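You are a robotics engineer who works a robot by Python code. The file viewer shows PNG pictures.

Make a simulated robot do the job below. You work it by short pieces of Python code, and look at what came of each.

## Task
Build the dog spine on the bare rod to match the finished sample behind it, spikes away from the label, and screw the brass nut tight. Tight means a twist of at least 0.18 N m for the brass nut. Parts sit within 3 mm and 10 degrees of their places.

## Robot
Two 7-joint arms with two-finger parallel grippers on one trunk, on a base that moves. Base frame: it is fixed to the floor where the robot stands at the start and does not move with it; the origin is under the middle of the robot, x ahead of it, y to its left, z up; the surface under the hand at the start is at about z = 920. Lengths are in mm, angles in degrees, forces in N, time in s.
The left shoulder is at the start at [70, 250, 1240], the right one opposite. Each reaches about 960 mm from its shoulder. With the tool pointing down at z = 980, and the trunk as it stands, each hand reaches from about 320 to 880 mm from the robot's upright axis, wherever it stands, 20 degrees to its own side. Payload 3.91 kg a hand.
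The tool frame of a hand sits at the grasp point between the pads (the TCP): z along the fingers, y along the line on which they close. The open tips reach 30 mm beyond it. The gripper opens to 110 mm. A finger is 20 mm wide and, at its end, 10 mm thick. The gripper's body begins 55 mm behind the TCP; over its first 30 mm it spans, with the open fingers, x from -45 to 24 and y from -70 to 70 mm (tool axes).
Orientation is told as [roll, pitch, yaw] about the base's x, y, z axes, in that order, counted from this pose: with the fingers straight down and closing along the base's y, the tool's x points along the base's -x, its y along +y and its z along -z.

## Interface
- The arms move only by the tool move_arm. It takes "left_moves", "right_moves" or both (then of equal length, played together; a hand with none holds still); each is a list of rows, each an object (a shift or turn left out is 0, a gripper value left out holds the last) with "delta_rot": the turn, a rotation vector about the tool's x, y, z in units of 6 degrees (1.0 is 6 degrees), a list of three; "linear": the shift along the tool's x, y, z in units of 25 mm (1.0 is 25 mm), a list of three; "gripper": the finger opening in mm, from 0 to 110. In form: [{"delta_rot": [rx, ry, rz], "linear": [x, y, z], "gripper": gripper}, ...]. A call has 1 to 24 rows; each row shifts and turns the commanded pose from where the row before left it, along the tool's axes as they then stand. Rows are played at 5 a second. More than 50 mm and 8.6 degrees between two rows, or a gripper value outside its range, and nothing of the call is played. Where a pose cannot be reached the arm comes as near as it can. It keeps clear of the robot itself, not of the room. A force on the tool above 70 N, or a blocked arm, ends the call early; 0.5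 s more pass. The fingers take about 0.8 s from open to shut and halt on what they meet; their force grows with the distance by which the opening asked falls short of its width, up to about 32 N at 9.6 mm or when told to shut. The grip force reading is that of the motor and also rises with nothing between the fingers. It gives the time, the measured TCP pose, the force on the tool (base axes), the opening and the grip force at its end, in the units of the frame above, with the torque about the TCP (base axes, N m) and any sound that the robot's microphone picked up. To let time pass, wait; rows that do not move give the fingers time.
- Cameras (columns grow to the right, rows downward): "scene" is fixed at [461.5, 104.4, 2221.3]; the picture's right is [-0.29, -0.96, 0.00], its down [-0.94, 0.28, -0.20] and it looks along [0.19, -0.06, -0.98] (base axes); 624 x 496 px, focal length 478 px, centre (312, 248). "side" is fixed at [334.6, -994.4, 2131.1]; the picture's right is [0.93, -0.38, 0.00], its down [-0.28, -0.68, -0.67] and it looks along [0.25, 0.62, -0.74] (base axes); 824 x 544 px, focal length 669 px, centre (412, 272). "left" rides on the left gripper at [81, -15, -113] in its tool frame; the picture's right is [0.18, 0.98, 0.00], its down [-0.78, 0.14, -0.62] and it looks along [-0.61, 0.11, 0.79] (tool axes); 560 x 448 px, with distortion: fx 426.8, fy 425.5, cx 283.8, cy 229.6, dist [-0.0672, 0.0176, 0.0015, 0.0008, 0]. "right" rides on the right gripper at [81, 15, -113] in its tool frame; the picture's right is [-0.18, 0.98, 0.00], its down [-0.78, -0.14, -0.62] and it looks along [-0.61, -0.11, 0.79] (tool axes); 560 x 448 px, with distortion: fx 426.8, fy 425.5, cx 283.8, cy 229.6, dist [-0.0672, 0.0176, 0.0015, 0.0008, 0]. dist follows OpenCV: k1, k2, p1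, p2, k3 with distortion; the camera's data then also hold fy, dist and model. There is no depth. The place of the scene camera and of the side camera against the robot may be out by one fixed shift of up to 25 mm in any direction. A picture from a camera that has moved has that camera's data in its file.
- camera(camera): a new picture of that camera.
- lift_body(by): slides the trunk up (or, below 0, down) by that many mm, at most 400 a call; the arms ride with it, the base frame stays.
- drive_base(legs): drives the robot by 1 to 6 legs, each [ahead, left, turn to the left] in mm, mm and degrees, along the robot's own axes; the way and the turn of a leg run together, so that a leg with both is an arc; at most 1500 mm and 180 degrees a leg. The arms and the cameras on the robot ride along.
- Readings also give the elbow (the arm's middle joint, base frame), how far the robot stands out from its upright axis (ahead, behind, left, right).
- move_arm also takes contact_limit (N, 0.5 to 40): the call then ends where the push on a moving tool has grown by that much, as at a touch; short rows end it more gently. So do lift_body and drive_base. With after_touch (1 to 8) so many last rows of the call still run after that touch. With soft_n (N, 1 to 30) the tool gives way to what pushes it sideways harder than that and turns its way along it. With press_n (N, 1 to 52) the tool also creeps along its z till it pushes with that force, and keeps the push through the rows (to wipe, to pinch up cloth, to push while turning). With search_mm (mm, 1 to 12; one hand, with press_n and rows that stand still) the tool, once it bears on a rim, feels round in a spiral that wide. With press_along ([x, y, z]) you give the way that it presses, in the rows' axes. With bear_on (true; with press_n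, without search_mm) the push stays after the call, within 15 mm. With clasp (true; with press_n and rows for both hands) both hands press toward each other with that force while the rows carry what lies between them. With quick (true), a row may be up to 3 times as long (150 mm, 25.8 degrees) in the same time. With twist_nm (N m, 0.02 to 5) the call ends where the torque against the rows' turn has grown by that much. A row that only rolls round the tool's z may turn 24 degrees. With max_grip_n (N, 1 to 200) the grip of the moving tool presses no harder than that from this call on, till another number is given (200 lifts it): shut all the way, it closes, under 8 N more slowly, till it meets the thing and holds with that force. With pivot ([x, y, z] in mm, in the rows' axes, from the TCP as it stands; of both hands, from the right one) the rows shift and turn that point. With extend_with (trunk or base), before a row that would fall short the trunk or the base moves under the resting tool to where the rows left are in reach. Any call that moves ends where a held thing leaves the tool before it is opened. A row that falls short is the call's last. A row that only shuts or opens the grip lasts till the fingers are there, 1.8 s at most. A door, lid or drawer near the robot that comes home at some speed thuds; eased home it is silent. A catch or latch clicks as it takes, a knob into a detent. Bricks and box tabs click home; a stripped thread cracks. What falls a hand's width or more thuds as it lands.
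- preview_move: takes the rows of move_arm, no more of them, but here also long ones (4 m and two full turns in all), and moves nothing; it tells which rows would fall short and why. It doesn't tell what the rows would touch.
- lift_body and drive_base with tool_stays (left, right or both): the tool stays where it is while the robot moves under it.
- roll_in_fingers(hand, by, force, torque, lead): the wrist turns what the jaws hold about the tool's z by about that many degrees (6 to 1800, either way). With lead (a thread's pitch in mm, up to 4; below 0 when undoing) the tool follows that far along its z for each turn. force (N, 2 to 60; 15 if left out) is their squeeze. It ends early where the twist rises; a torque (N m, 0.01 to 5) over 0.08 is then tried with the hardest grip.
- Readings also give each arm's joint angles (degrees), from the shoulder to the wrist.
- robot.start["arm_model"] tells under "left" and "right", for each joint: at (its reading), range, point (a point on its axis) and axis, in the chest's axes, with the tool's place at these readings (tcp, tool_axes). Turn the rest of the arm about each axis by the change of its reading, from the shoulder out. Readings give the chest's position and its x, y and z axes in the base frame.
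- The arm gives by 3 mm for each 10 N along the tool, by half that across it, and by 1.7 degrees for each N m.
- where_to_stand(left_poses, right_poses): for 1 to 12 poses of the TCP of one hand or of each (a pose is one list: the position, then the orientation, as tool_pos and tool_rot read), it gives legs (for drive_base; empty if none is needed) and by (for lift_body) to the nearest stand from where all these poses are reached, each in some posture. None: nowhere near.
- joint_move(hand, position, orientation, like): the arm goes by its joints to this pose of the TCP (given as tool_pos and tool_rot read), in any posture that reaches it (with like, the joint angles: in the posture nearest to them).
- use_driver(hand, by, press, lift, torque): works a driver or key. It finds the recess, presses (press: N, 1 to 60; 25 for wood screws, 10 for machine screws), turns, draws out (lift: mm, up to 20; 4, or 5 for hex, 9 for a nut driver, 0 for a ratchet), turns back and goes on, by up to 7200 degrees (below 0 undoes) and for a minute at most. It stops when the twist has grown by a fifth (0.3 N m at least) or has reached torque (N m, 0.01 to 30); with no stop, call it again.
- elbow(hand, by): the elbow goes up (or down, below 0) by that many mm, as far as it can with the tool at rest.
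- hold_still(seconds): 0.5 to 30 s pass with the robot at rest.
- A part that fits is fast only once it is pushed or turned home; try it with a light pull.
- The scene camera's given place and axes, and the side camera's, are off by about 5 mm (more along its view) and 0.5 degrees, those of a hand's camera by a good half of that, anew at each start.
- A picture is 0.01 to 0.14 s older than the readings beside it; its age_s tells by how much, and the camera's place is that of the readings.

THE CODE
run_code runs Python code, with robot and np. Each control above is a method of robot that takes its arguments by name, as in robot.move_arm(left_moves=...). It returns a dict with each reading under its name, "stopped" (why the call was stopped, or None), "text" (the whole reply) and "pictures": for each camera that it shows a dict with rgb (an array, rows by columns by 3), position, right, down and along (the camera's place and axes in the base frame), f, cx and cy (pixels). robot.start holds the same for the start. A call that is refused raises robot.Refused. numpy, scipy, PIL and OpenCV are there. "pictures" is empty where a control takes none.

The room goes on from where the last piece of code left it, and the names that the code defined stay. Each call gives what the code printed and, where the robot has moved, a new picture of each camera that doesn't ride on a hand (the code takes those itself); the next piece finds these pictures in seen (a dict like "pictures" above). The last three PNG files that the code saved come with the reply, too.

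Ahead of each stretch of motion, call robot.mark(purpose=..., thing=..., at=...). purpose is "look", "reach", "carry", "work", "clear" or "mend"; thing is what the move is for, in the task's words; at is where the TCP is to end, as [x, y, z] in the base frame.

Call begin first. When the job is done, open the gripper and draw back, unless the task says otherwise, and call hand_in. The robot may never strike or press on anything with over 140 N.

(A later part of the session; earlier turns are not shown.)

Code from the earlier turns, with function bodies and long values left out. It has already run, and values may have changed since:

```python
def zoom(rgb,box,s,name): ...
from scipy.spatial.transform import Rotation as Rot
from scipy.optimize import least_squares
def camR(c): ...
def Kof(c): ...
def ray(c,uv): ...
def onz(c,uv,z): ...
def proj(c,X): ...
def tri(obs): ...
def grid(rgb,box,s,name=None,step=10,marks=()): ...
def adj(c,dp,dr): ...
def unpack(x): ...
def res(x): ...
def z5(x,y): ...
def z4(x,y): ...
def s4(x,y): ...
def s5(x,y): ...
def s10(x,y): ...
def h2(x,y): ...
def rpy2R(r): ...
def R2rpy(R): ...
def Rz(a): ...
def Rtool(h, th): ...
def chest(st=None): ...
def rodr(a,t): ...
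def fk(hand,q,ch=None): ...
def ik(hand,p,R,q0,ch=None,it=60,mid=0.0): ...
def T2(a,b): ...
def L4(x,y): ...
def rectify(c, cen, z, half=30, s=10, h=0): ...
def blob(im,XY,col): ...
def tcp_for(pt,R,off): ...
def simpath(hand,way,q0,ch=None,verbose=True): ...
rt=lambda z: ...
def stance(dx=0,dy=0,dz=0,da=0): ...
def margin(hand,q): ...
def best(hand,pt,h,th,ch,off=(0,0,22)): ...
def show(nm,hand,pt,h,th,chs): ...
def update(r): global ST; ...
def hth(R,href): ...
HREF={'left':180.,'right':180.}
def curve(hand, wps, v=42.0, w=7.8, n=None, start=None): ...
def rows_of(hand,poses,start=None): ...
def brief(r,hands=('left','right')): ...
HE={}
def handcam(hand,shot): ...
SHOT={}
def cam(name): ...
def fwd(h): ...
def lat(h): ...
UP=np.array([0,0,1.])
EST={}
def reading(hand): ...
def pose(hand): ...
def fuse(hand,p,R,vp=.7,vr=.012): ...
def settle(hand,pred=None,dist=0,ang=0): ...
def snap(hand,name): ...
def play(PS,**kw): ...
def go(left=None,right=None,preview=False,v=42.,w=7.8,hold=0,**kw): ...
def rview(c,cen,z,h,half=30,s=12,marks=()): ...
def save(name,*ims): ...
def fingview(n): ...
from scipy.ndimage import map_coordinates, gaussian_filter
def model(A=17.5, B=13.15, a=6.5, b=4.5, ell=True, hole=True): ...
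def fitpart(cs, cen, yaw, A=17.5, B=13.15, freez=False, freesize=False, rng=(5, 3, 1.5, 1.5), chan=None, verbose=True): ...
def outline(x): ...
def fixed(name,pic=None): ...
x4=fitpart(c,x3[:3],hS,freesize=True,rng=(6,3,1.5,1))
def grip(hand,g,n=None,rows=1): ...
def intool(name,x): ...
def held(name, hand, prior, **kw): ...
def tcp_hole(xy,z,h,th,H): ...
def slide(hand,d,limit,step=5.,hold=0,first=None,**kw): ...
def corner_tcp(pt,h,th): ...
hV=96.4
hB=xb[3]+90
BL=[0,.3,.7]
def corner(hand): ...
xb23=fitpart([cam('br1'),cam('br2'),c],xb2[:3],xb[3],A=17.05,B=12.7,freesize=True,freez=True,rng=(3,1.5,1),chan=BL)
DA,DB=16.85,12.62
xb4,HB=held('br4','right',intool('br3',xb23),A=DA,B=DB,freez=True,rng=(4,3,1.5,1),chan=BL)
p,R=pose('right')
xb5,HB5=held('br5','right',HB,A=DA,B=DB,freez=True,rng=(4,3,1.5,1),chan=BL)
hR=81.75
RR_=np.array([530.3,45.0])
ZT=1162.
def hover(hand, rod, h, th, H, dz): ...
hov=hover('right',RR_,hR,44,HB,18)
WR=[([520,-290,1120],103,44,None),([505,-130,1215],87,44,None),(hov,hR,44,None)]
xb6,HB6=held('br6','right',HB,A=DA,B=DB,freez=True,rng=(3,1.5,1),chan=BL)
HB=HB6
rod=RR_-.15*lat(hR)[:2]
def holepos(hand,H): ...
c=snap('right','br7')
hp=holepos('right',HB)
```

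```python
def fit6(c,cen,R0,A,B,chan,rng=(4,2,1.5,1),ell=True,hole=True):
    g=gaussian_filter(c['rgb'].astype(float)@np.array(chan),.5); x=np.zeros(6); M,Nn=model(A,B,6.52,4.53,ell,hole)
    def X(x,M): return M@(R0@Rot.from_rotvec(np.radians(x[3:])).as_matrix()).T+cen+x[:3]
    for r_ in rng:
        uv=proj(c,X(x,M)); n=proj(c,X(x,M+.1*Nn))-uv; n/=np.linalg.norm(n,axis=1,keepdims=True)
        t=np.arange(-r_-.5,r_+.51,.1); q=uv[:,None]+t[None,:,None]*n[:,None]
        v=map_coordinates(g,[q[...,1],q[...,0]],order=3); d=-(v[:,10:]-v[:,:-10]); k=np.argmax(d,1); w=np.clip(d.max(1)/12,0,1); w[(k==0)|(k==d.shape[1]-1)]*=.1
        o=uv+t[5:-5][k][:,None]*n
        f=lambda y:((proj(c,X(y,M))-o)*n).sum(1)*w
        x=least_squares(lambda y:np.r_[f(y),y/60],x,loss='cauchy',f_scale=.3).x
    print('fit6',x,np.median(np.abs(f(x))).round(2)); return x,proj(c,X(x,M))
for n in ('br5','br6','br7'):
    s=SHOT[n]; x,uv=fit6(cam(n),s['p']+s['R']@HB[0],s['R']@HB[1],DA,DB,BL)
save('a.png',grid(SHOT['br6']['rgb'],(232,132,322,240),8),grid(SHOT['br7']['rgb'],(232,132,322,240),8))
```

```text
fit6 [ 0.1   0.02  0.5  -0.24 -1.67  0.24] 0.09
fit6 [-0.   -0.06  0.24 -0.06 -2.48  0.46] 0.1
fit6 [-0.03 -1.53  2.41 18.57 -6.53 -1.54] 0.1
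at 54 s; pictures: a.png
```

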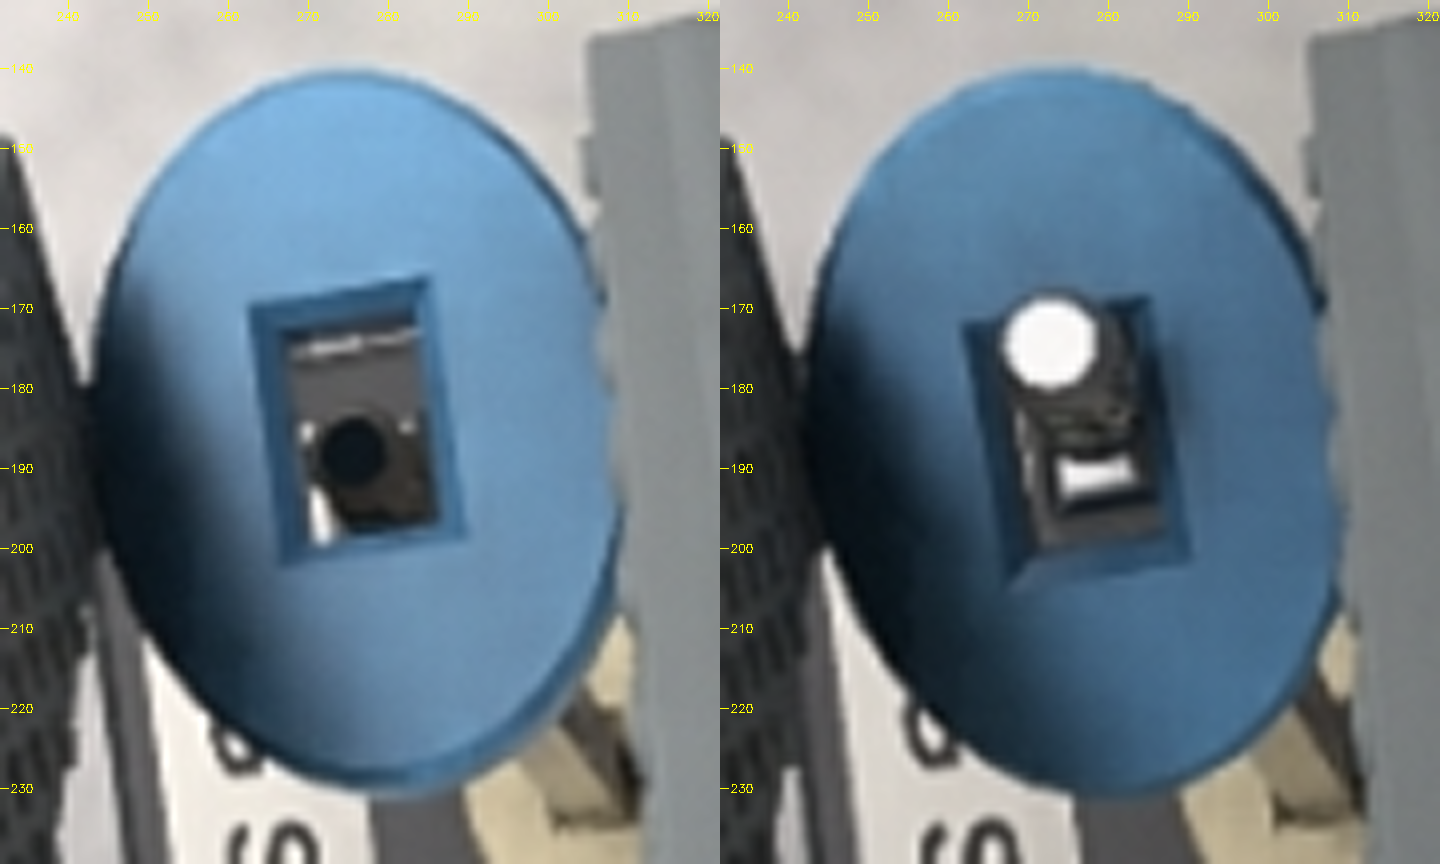

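```python
s=SHOT['br7']; x,uv=fit6(cam('br7'),s['p']+s['R']@HB[0],s['R']@HB[1],DA,DB,BL)
cenW=s['p']+s['R']@HB[0]+x[:3]; RW=s['R']@HB[1]@Rot.from_rotvec(np.radians(x[3:])).as_matrix()
HB=(s['R'].T@(cenW-s['p']),s['R'].T@RW); print(HB[0],cenW)
tipuv=np.array([232+(1050-720)/8-.5,132+343/8-.5])
for z in (1159,1162,1165): print(onz(cam('br7'),tipuv,z))
tipW=onz(cam('br7'),tipuv,1162)
tg=tcp_for(np.r_[tipW[:2],cenW[2]+3],Rtool(hR,28),HB[0])
mid=tcp_for(np.r_[(tipW[:2]+cenW[:2])/2,cenW[2]+3],Rtool(hR,36),HB[0])
robot.mark(purpose='mend',thing='blue disc',at=tg.tolist())
r=go(None,[(mid,hR,36,None),(tg,hR,28,None)],v=10,w=3,hold=2)
c=snap('right','br8'); s=SHOT['br8']; x,uv=fit6(c,s['p']+s['R']@HB[0],s['R']@HB[1],DA,DB,BL)
hp=holepos('right',HB); print(hp); save('a.png',rview(c,hp,hp[2],hR,20,18,[hp]))
```

```text
fit6 [-0.03 -1.53  2.41 18.57 -6.53 -1.54] 0.1
[-6.17 -0.08 23.6 ] [ 529.78   43.05 1151.84]
[ 530.41   46.21 1159.  ]
[ 530.67   45.43 1162.  ]
[ 530.92   44.65 1165.  ]
   right reading-plan [-0.33 -0.44  0.53] [ 0.3  -0.04 -0.15]
right [ 529.83   39.71 1178.73] h,th [81.68 28.13] roll 0.00 F [0.8, -0.4, -0.7] T [0.03, -0.02, 0.0] gap 26.1 12.5 q [ 93.  28. -92. 121. -94.  60.  13.] elb [ 506. -421. 1359.]
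   right joints allow a turn about the tool's z of: [160.0, -180.0]
fit6 [-0.05 -0.11 -0.5  -0.17  2.03  0.36] 0.1
[ 530.18   45.02 1154.99]
at 56 s; pictures: scene, side, a.png
```

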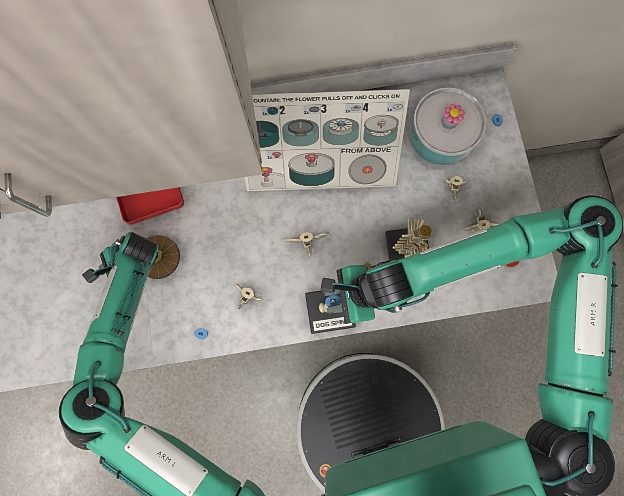

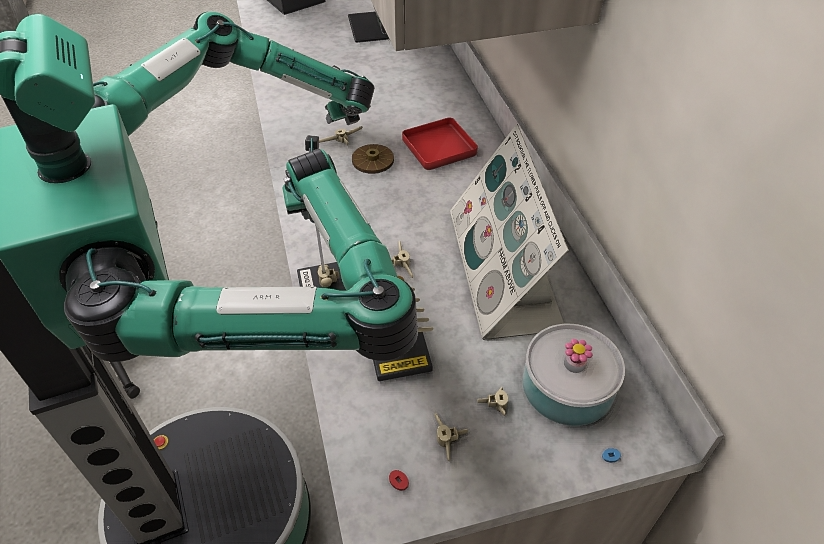

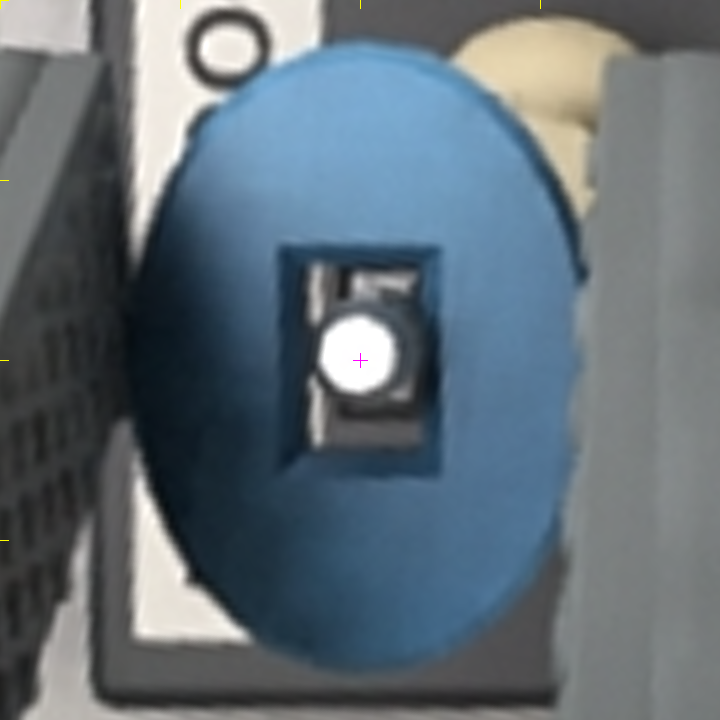

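```python
robot.mark(purpose='carry',thing='blue disc',at=[529,32,1006])
r=slide('right',[0,0,-30],3.5,step=3,hold=2,first=.6*fwd(hR)-.35*lat(hR))
c=snap('right','br9'); s=SHOT['br9']; x,uv=fit6(c,s['p']+s['R']@HB[0],s['R']@HB[1],DA,DB,BL,hole=False)
hp=holepos('right',HB); print(hp); save('a.png',rview(c,hp,hp[2],hR,20,18,[hp]))
```

```text
STOPPED: stopped in row 3 (right hand): the force on the tool changed by as much as was asked; the commanded pose now lies on the row's line, as far along as the tool got
right [ 529.87   39.92 1177.1 ] h,th [81.68 28.13] roll 0.00 F [-0.2, 0.2, -0.2] T [-0.01, 0.01, -0.01] gap 26.1 12.9 q [ 93.  28. -92. 121. -95.  60.  13.] elb [ 505. -423. 1359.]
   right joints allow a turn about the tool's z of: [160.0, -180.0] | stopped in row 3 (right hand): the force on the tool changed by as much as was asked; the commanded pose now lies on the row's line, as far along as the tool got
fit6 [ 2.94  0.53 25.49 17.24  0.28 -1.35] 0.04
[ 530.13   44.94 1152.96]
at 57 s; pictures: scene, side, a.png
```

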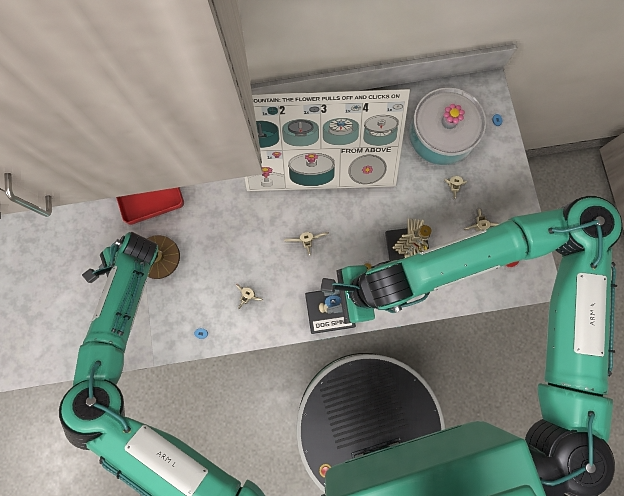

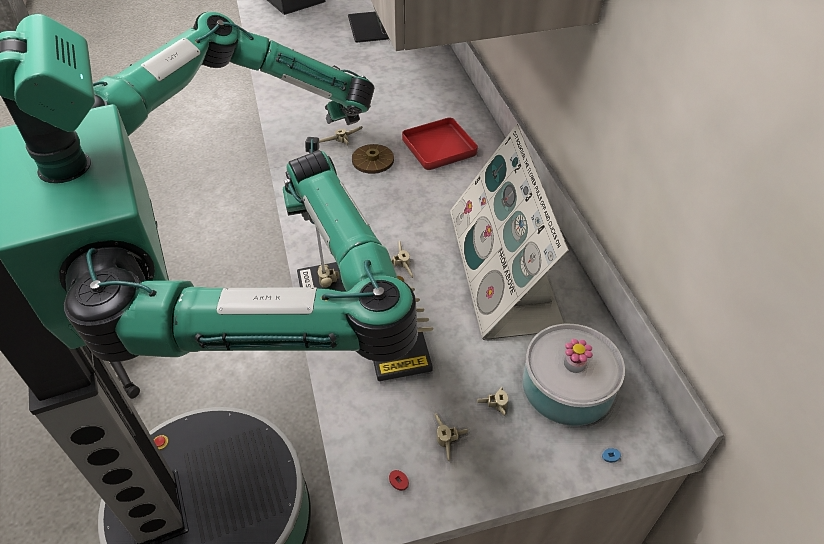

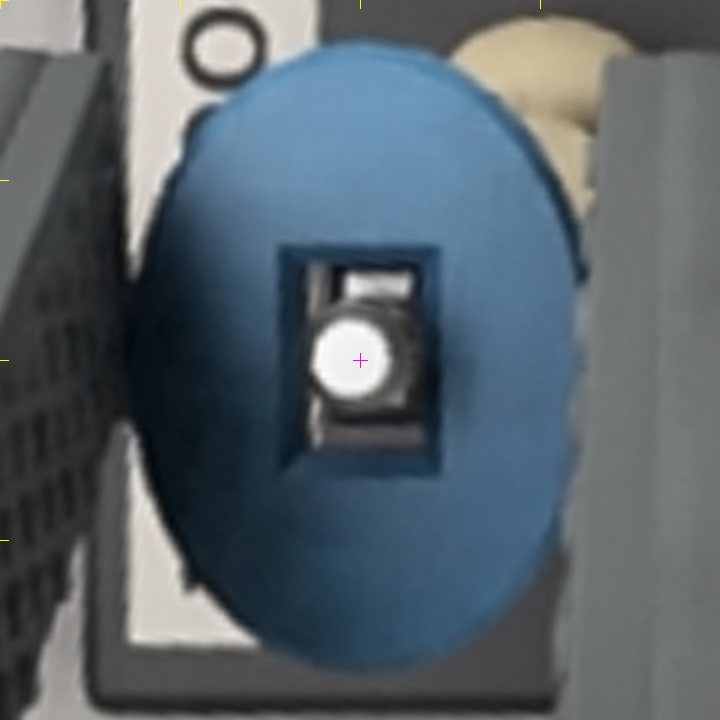

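```python
def nudge(hand,d,hold=2):
    p,R=pose(hand); r=play({hand:[(p+np.array(d,float),R,None)]*(1+hold)}); brief(r,[hand]); return r
r=nudge('right',.65*fwd(hR)+.1*lat(hR))
c=snap('right','br10'); hp=holepos('right',HB); print(hp); save('a.png',rview(c,hp,hp[2],hR,10,36,[hp]))
```

```text
right reading-plan [ 0.92  1.04 -1.58] [ 0.17 -0.02 -0.08]
right [ 529.63   40.24 1176.25] h,th [81.66 28.19] roll 0.00 F [0.5, -0.3, 0.4] T [0.02, -0.01, -0.02] gap 26.1 12.5 q [ 93.  28. -92. 121. -95.  60.  13.] elb [ 508. -420. 1357.]
   right joints allow a turn about the tool's z of: [160.0, -180.0]
[ 530.3    45.5  1152.08]
at 58 s; pictures: scene, side, a.png
```

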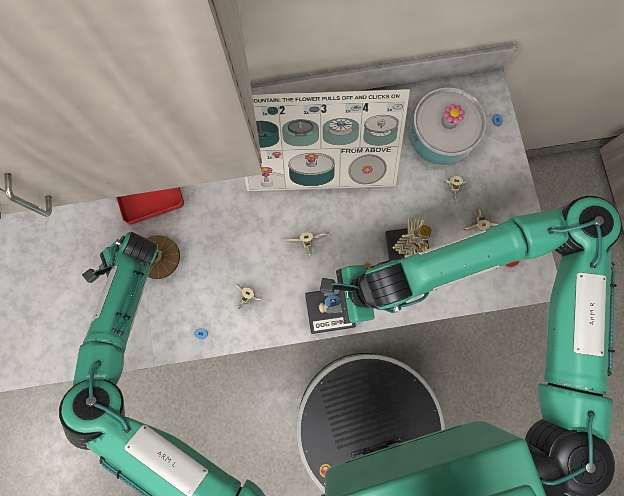

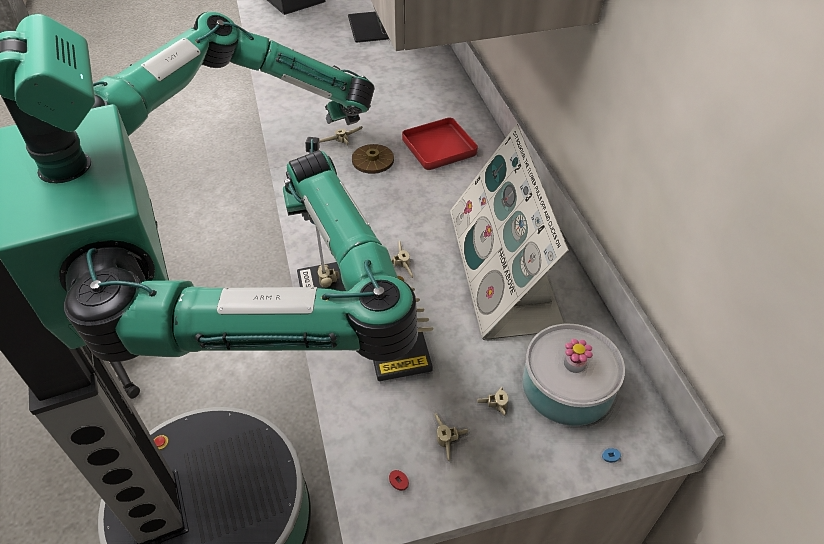

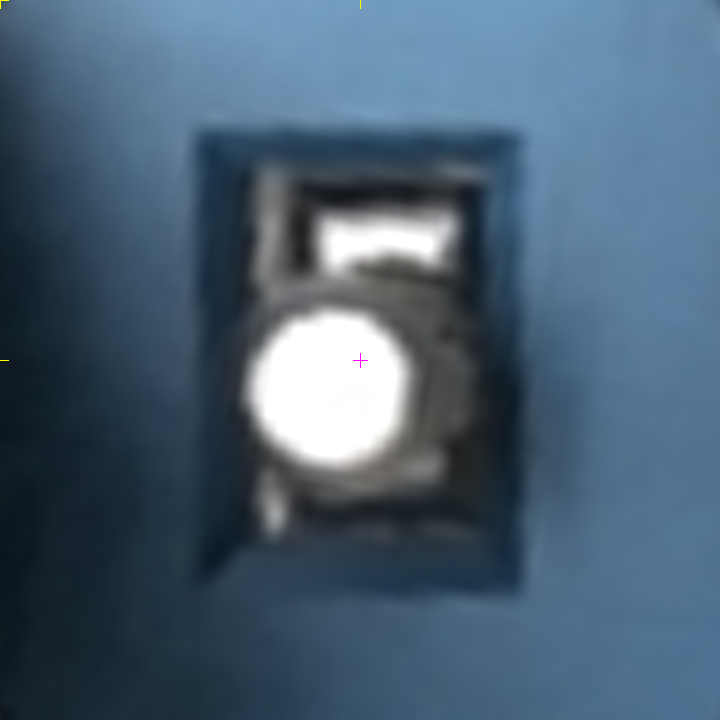

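```python
r=slide('right',[0,0,-28],5,step=3,hold=2,first=-.15*fwd(hR))
c=snap('right','br11'); hp=holepos('right',HB); print(hp); save('a.png',rview(c,hp,hp[2],hR,20,18,[hp]))
```

```text
right reading-plan [ 0.47  0.31 -1.1 ] [ 0.11 -0.02 -0.06]
right [ 529.62   39.75 1147.58] h,th [81.64 28.22] roll 0.00 F [-0.4, -1.2, 0.4] T [-0.04, 0.01, 0.02] gap 26.1 12.1 q [ 90.  28. -94. 120. -98.  59.  13.] elb [ 508. -419. 1341.]
   right joints allow a turn about the tool's z of: [160.0, -180.0]
[ 530.35   45.27 1123.74]
at 61 s; pictures: scene, side, a.png
```

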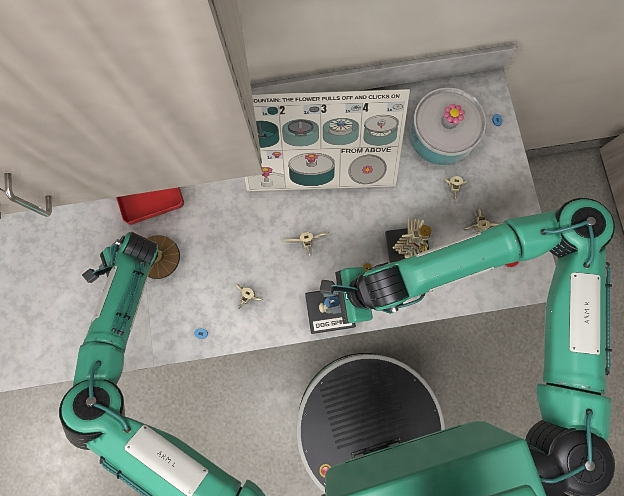

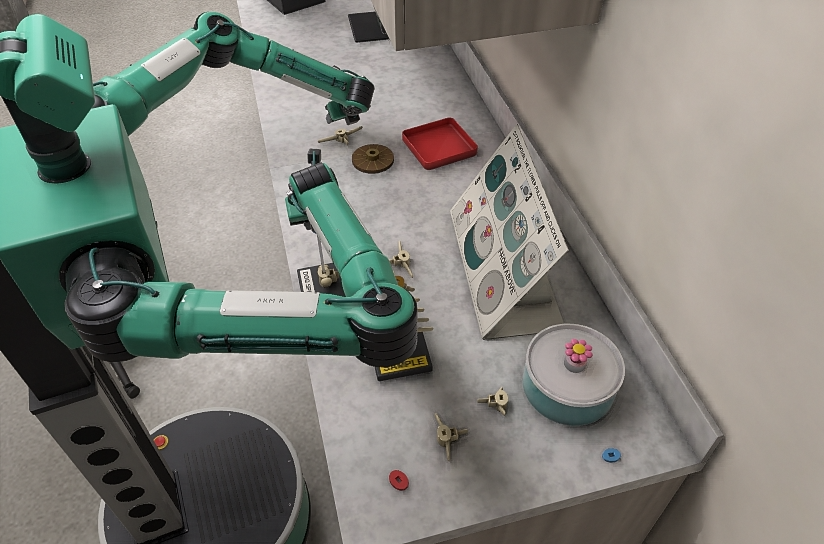

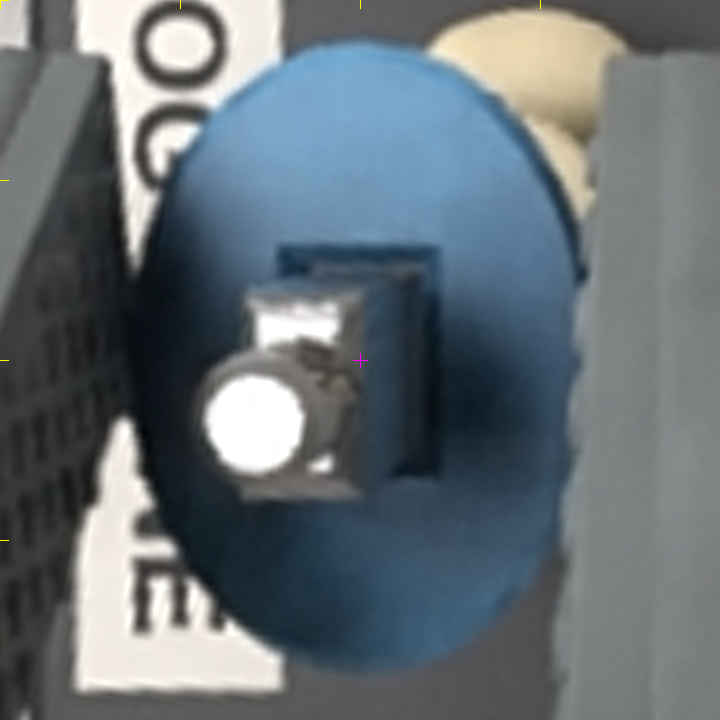

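```python
p,R=pose('right'); piv=HB[0]+HB[1]@np.array([0,0,-2.5]); pw=p+R@piv
ps=[]
for i in range(1,11):
    Ri=Rot.from_rotvec(-np.radians(1.6*i)*lat(hR)).as_matrix()@R
    ps.append((pw-3.5*i*UP-Ri@piv,Ri,None))
print(hth(ps[-1][1],80))
r=play({'right':ps+[ps[-1]]*2},contact_limit=6,max_grip_n=5); brief(r,['right'])
c=snap('right','br12'); hp=holepos('right',HB); print(hp); save('a.png',rview(c,hp,hp[2],hR,25,14,[hp]))
```

```text
(np.float64(81.64653997071673), np.float64(44.21519012768334))
   right reading-plan [ 0.21  1.23 -0.53] [ 0.07 -0.11  0.18]
right [ 528.64   32.97 1109.7 ] h,th [81.71 44.24] roll 0.00 F [-2.5, -0.2, 2.3] T [0.03, 0.06, 0.01] gap 26.3 7.0 q [  79.   36.  -94.  123. -110.   42.   10.] elb [ 474. -465. 1276.]
   right joints allow a turn about the tool's z of: [200.0, -250.0]
[ 530.33   44.9  1088.5 ]
at 63 s; pictures: scene, side, a.png
```

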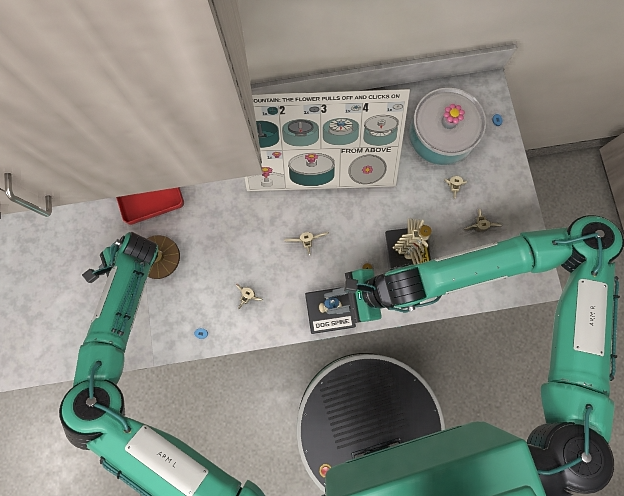

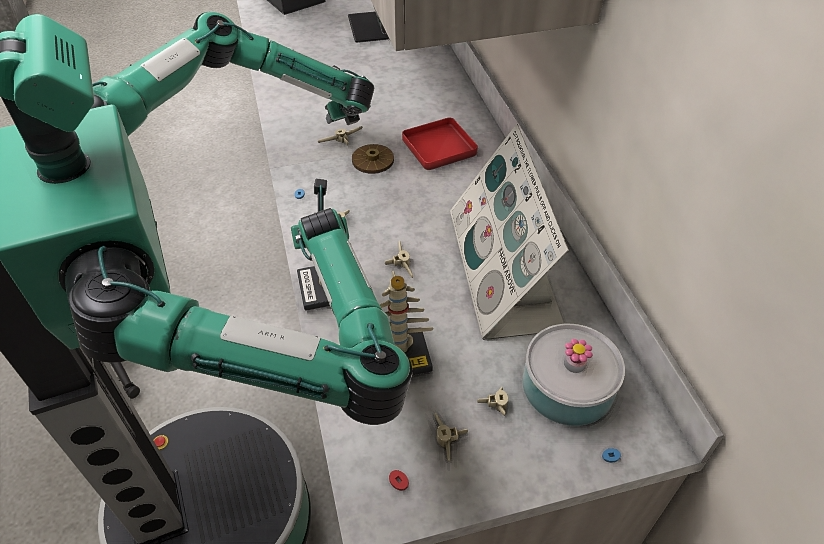

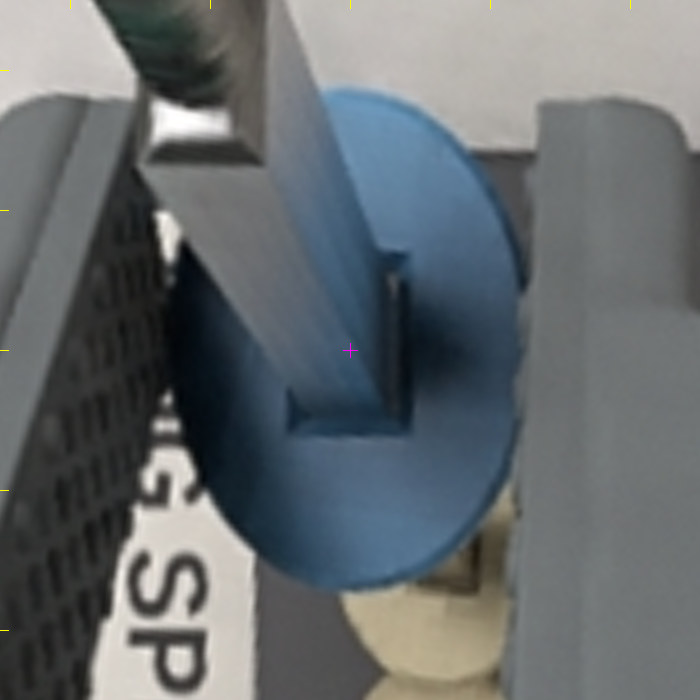

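```python
r=slide('right',[0,0,-110],6,step=5,first=[-.6,0,0])
c=snap('right','br13'); hp=holepos('right',HB); print(hp); zoom(c['rgb'],(100,40,460,320),3,'right.png')
```

```text
STOPPED: stopped in row 22 (right hand): the force on the tool changed by as much as was asked; the commanded pose now lies on the row's line, as far along as the tool got
right [ 528.06   32.97 1005.4 ] h,th [81.71 44.24] roll 0.00 F [0.7, -1.5, 0.7] T [0.0, 0.01, 0.03] gap 26.3 4.7 q [  70.   34. -100.  117. -121.   36.    8.] elb [ 463. -459. 1219.]
   right joints allow a turn about the tool's z of: [220.0, -240.0] | stopped in row 22 (right hand): the force on the tool changed by as much as was asked; the commanded pose now lies on the row's line, as far along as the tool got
[529.91  45.19 984.71]
at 68 s; pictures: scene, side, right.png
```

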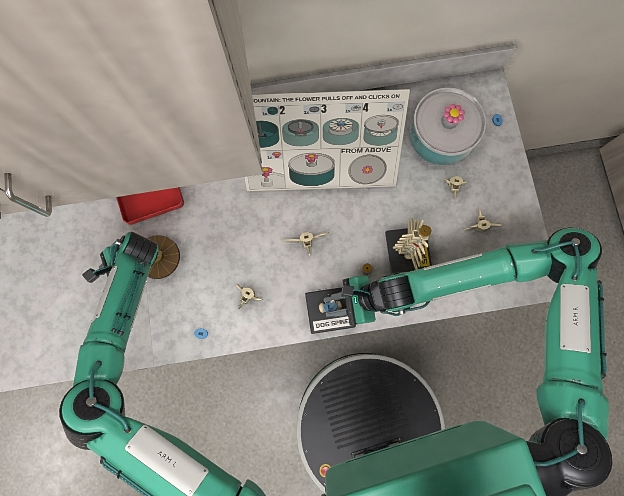

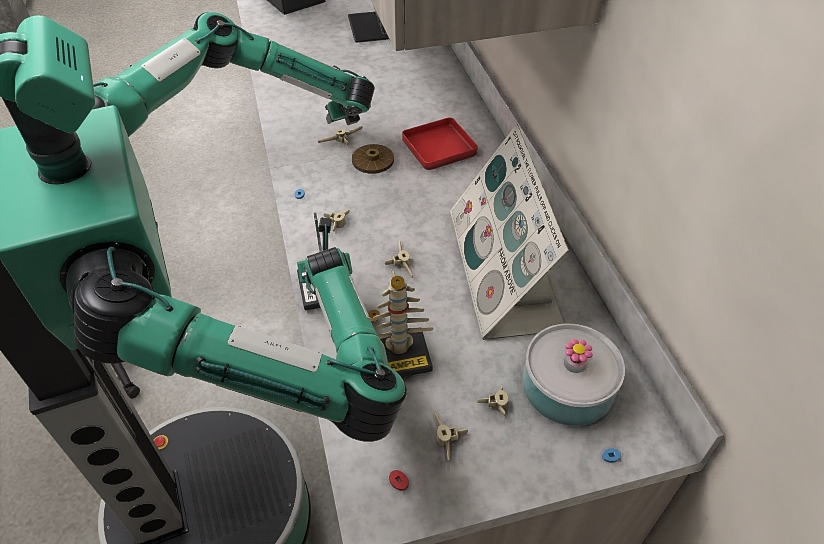

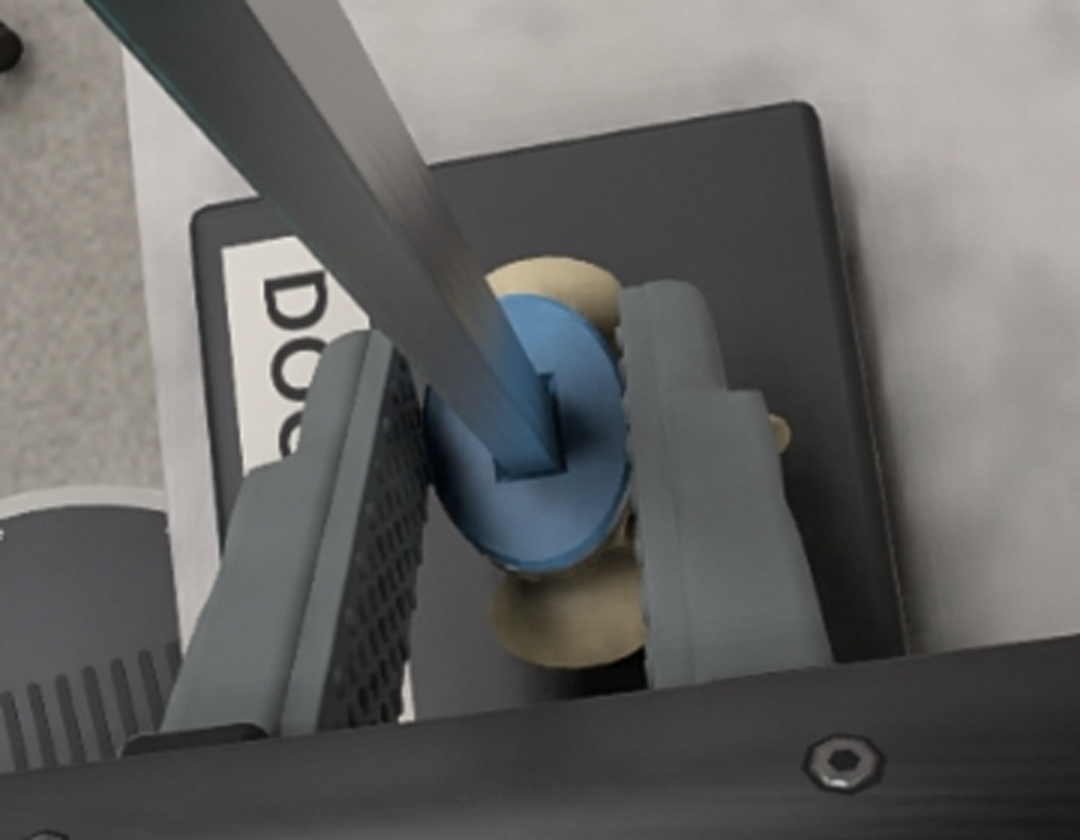

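```python
VA,VB=17.55,13.3
def fitv(cs,cen,yaw,freez=False,rng=(5,3,1.5,1),verbose=True,hole=True):
    # vertebra: outline by colour, inner hole edge by brightness
    cs=cs if isinstance(cs,list) else [cs]
    x=np.r_[cen,yaw]; x00=x.copy(); sig=np.array([20,20,10 if freez else .001,20])
    Me,Ne=model(VA,VB,hole=False); Me[:,2]=-.8; Mh,Nh=model(a=5.45,b=3.45,ell=False); Mh[:,2]=-1; Mh[:,:2]*=1
    for r_ in rng:
        obs=[]
        for c in cs:
            f=c['rgb'].astype(float)
            for M,Nn,g,wt in ((Me,Ne,2.5*(f[...,0]-f[...,2]),1),(Mh,Nh,f.mean(2),1.*hole)):
                g=gaussian_filter(g,.5); R=Rz(x[3]); X=M@R.T+x[:3]
                uv=proj(c,X); n=proj(c,(M+.1*Nn)@R.T+x[:3])-uv; n/=np.linalg.norm(n,axis=1,keepdims=True)
                t=np.arange(-r_-.5,r_+.51,.1); q=uv[:,None]+t[None,:,None]*n[:,None]
                v=map_coordinates(g,[q[...,1],q[...,0]],order=3); d=-(v[:,10:]-v[:,:-10]); k=np.argmax(d,1); w=np.clip(d.max(1)/15,0,1)*wt; w[(k==0)|(k==d.shape[1]-1)]*=.1
                if M is Me:
                    vw=c['position']-X; vw/=np.linalg.norm(vw,axis=1,keepdims=True); w*=((Nn@R.T*vw).sum(1)<.035)
                obs.append((c,M,uv+t[5:-5][k][:,None]*n,n,w))
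        rs=lambda y:np.concatenate([((proj(c,M@Rz(y[3]).T+y[:3])-o)*n).sum(1)*w for c,M,o,n,w in obs])
        x=least_squares(lambda y:np.r_[rs(y),(y-x00)/sig*.3],x,loss='cauchy',f_scale=.3).x
    e=np.abs(rs(x))
    if verbose: print('fitv',x,'resid %.2f'%np.median(e[e>0]))
    return np.r_[x,VA,VB,5.45,3.45]
xv=fitv(cam('v1a'),np.array([749,590,942.])-1*fwd(hV)-.4*lat(hV),97.5)
xvz=fitv(cam('v1a'),xv[:3],xv[3],freez=True,rng=(2,1.5,1))
for n in ('sac3','sac4'): fitv(cam(n),x4[:3],43.2,freez=True)
p,R=pose('right')
robot.mark(purpose='clear',thing='blue disc',at=(p-60*fwd(hR)+60*UP).tolist())
r=grip('right',44,200)
r=go(None,[(p-60*fwd(hR)+60*UP,hR,44,None)],v=30)
hV=xv[3]
v1b=corner_tcp(np.r_[xvz[:2],953],hV,33)
WL=[(v1b,hV,33,50)]
WR=[([512,-105,1075],45,38,None),([497,-140,1045],-4,33,52)]
go(WL,WR,preview=True)
robot.mark(purpose='reach',thing='longest vertebra',at=v1b.tolist())
r=go(WL,WR)
cl=snap('left','v1b'); zoom(cl['rgb'],(0,0,560,320),2,'left.png')
c=snap('right','bn1'); zoom(c['rgb'],(0,0,560,320),2,'right.png')
xv2=fitv(cl,xvz[:3],hV,freez=True)
save('a.png',rview(cl,xv2,xv2[2],hV,40,10,outline(xv2)))
```

```text
fitv [749.61 589.17 942.    94.24] resid 0.12
fitv [749.02 587.4  950.02  97.17] resid 0.12
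fitv [640.31 344.69 957.98  44.27] resid 0.10
fitv [639.9  344.15 958.03  44.31] resid 0.10
right [ 528.25   33.26 1005.92] h,th [81.71 44.24] roll 0.00 F [-0.6, 0.1, -0.4] T [0.01, 0.03, 0.0] gap 44.4 0.1 q [  70.   34. -100.  117. -121.   36.    8.] elb [ 463. -459. 1219.]
   right joints allow a turn about the tool's z of: [220.0, -240.0]
   right reading-plan [ 0.56 -0.28 -1.32] [ 0.1  -0.01  0.05]
right [ 519.84  -26.22 1065.46] h,th [81.77 44.03] roll -0.00 F [0.2, 0.2, -0.1] T [0.02, -0.03, 0.01] gap 44.4 0.1 q [  76.   45.  -98.  126. -111.   37.    2.] elb [ 434. -517. 1266.]
   right joints allow a turn about the tool's z of: [180.0, -240.0]
rows 13
every row is in reach
   left reading-plan [-2.11 -0.17 -0.11] [ 0.11 -0.16  0.25]
   right reading-plan [0.4 1.1 1.5] [-0.24  0.22 -0.16]
left [748.95 579.41 983.57] h,th [94.35 33.05] roll 0.08 F [0.2, 0.4, -1.1] T [0.0, -0.04, -0.03] gap 49.8 0.2 q [  87.   47. -119.   64.   70.  -75.  -60.] elb [ 428.  532. 1316.]
right [ 497.21 -139.43 1045.77] h,th [-4.11 32.87] roll 0.17 F [0.7, -0.6, -0.9] T [-0.05, 0.01, -0.02] gap 52.4 0.0 q [  59.   42.  -87.  140. -152.  101.   95.] elb [ 409. -501. 1179.]
   left joints allow a turn about the tool's z of: [110.0, -240.0] | right joints allow a turn about the tool's z of: [100.0, -310.0]
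fitv [748.81 588.19 949.44  95.97] resid 0.21
at 74 s; pictures: scene, side, left.png, right.png, a.png
```

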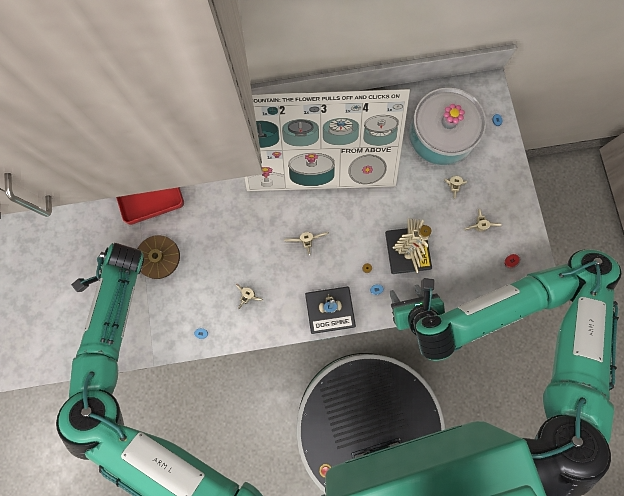

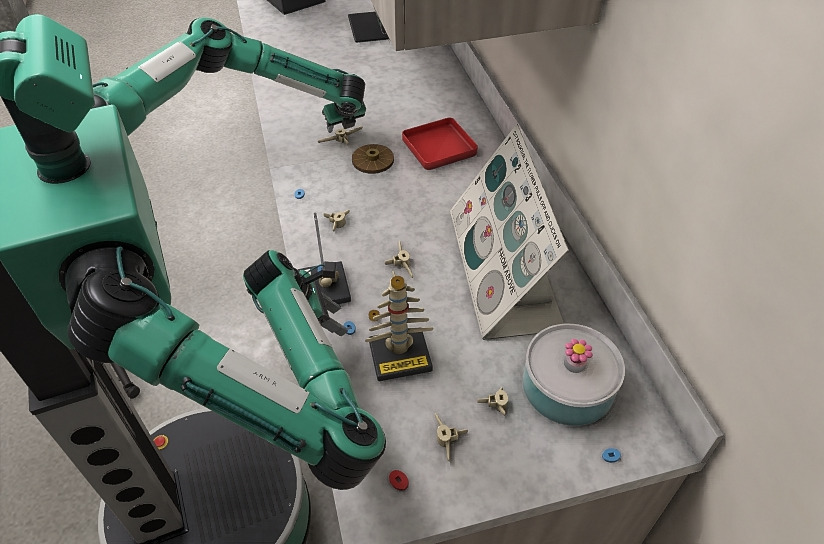

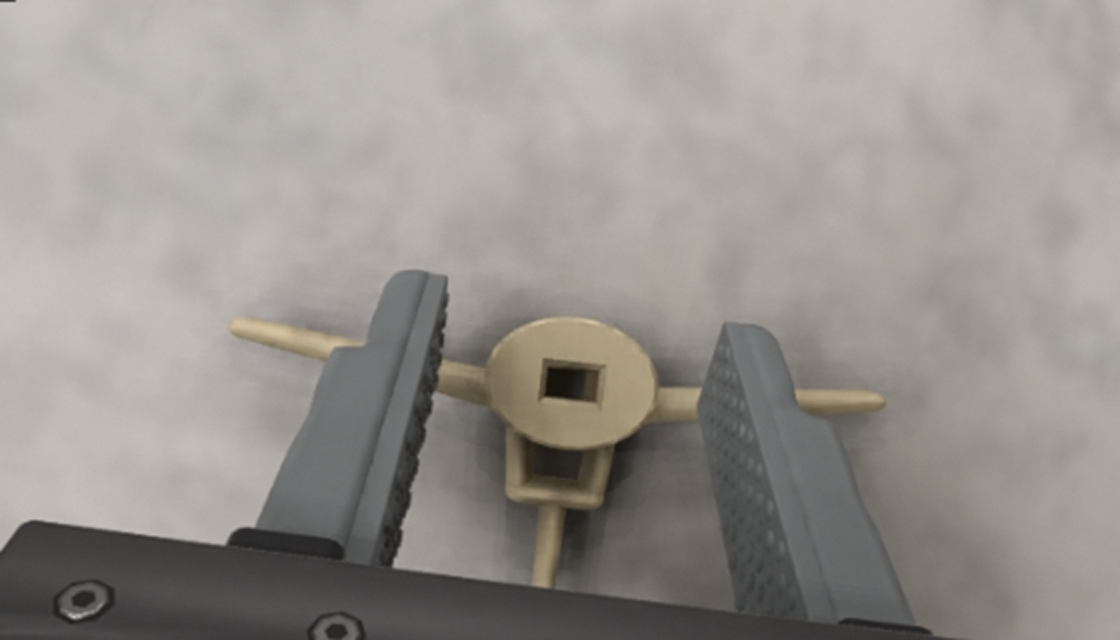

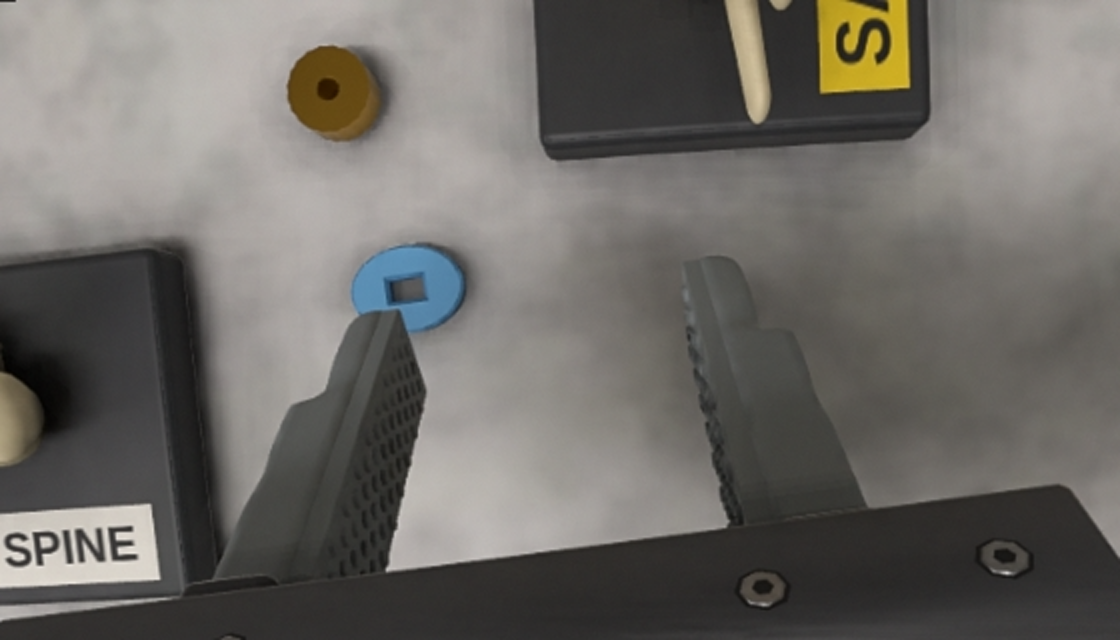

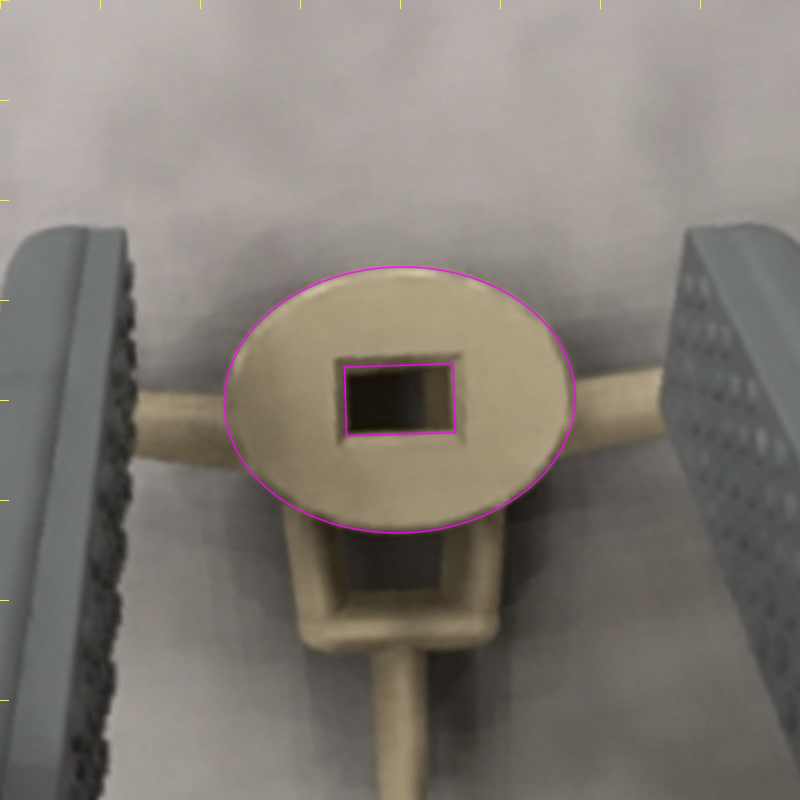

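```python
def wingyaw(c,a,b,z,href):
    A,B=onz(c,a,z),onz(c,b,z); d=B-A; h=np.degrees(np.arctan2(d[1],d[0]))+90; print('span',np.linalg.norm(d)); return href+(h-href+90)%180-90
hV=wingyaw(cl,h2(229,326),h2(886,401),935,96); print(hV)
def approach(hand,pt,h,th,limit,step=2.):
    # turn and centre in the first rows, then lower the finger corner to pt
    p,R=pose(hand); c0=corner(hand); R1=Rtool(h,th); rv=Rot.from_matrix(R1@R.T).as_rotvec(); pt=np.array(pt,float)
    n=int(np.ceil((c0[2]-pt[2])/step)); ps=[]
    for i in range(1,n+1):
        k=min(1,i/2); Ri=Rot.from_rotvec(rv*k).as_matrix()@R
        ps.append((tcp_for(np.r_[c0[:2]+(pt[:2]-c0[:2])*k,c0[2]+(pt[2]-c0[2])*i/n],Ri,[-10,0,30]),Ri,None))
    e0=EST[hand][2:]
    r=play({hand:ps},contact_limit=limit); HREF[hand]=h
    if r.get('stopped'): EST[hand]=[np.r_[ps[-1][0][:2],reading(hand)[0][2]],R1,.5,e0[1]]
    brief(r,[hand]); print('corner',corner(hand)); return r
robot.mark(purpose='reach',thing='longest vertebra',at=corner_tcp(np.r_[xv2[:2],940],hV,33).tolist())
r=approach('left',np.r_[xv2[:2],940],hV,33,2.5)
cl=snap('left','v1c'); xv3=fitv(cl,xv2[:3],hV,freez=True); print(corner('left'))
save('a.png',rview(cl,xv3,xv3[2],hV,40,10,outline(xv3)))
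```

```text
span 145.0264027940151
96.62967824158025
   left reading-plan [0.67 0.31 0.19] [ 0.    0.   -0.13]
left [749.87 580.36 970.65] h,th [96.59 33.  ] roll -0.00 F [-0.3, -1.1, -0.1] T [-0.02, 0.02, -0.02] gap 49.8 0.1 q [  85.   46. -118.   60.   71.  -75.  -59.] elb [ 436.  523. 1306.]
   left joints allow a turn about the tool's z of: [110.0, -230.0]
corner [748.95 588.26 940.04]
fitv [748.29 587.06 948.83  96.5 ] resid 0.13
[749.29 588.31 939.9 ]
at 76 s; pictures: scene, side, a.png
```

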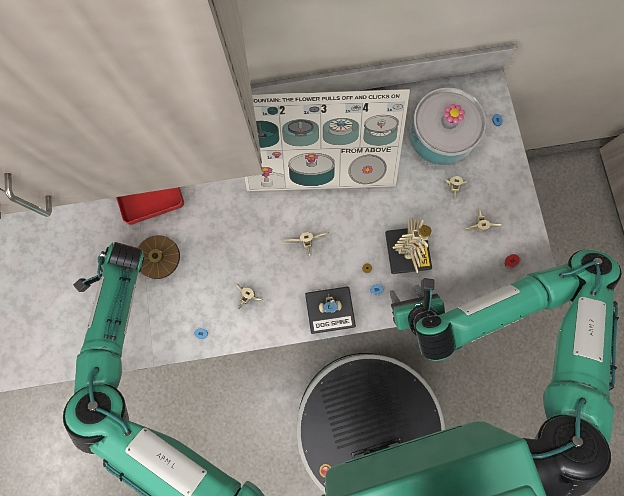

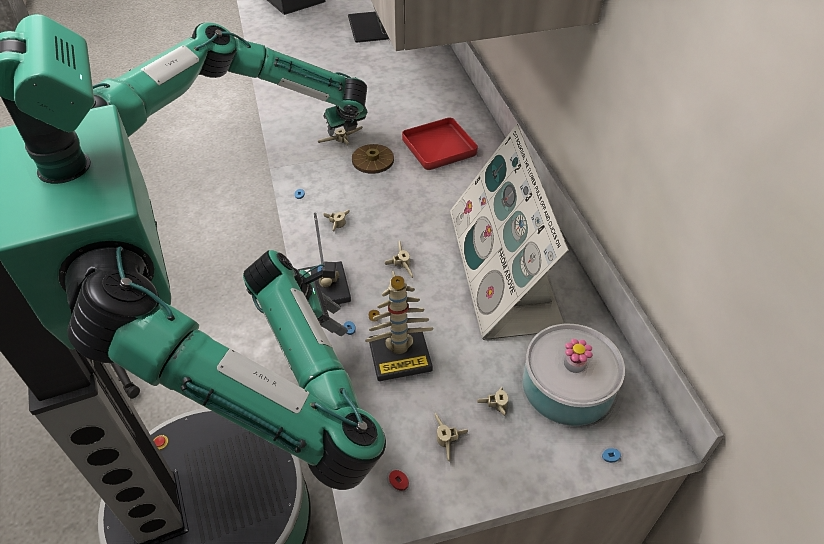

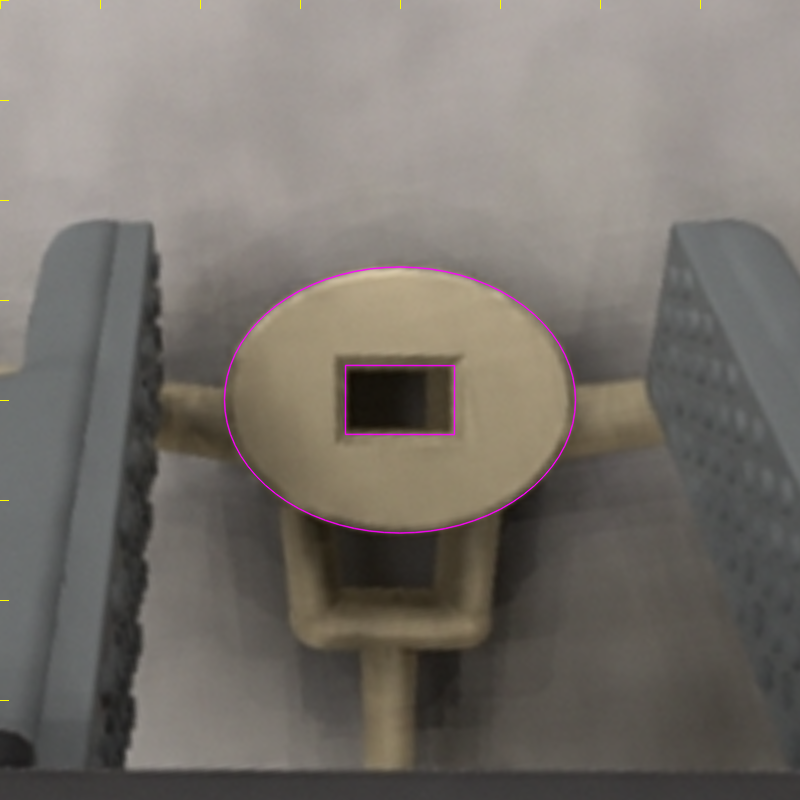

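```python
def heldv(name,prior,**kw):
    s=SHOT[name]; cen=s['p']+s['R']@prior[0]; ax=(s['R']@prior[1])[:,0]
    x=fitv(cam(name),cen,np.degrees(np.arctan2(ax[1],ax[0])),**kw); Hh=intool(name,x); print('in tool',Hh[0]); return x,Hh
r=grip('left',0,28)
cl=snap('left','v1d'); xv4,HV=heldv('v1d',intool('v1c',xv3),freez=True)
p,R=pose('left')
robot.mark(purpose='carry',thing='longest vertebra',at=[538,44,1035])
r=go([(p+45*UP,hV,33,None)],v=22)
cl=snap('left','v1e'); xv5,HV5=heldv('v1e',HV,freez=True)
save('a.png',rview(cam('v1d'),xv4,xv4[2],hV,40,9,outline(xv4)),rview(cl,xv5,xv5[2],hV,40,9,outline(xv5)))
```

```text
left [750.2  580.41 970.5 ] h,th [96.59 33.  ] roll -0.00 F [0.0, -0.5, 1.8] T [0.06, 0.0, 0.03] gap 33.0 24.8 q [  85.   46. -118.   60.   71.  -75.  -59.] elb [ 436.  523. 1306.]
   left joints allow a turn about the tool's z of: [110.0, -230.0]
fitv [749.03 587.43 948.81  96.  ] resid 0.15
in tool [-6.03 -0.42 22.  ]
   left reading-plan [1.06 3.3  0.25] [-0.02  0.17 -0.22]
left [ 750.42  581.16 1015.59] h,th [96.57 33.  ] roll -0.05 F [-0.1, 0.7, 0.2] T [-0.01, 0.0, 0.0] gap 33.0 25.9 q [  91.   48. -120.   64.   72.  -78.  -60.] elb [ 426.  533. 1334.]
   left joints allow a turn about the tool's z of: [110.0, -240.0]
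fitv [749.08 588.17 993.15  96.37] resid 0.18
in tool [-6.39 -0.39 22.6 ]
at 78 s; pictures: scene, side, a.png
```

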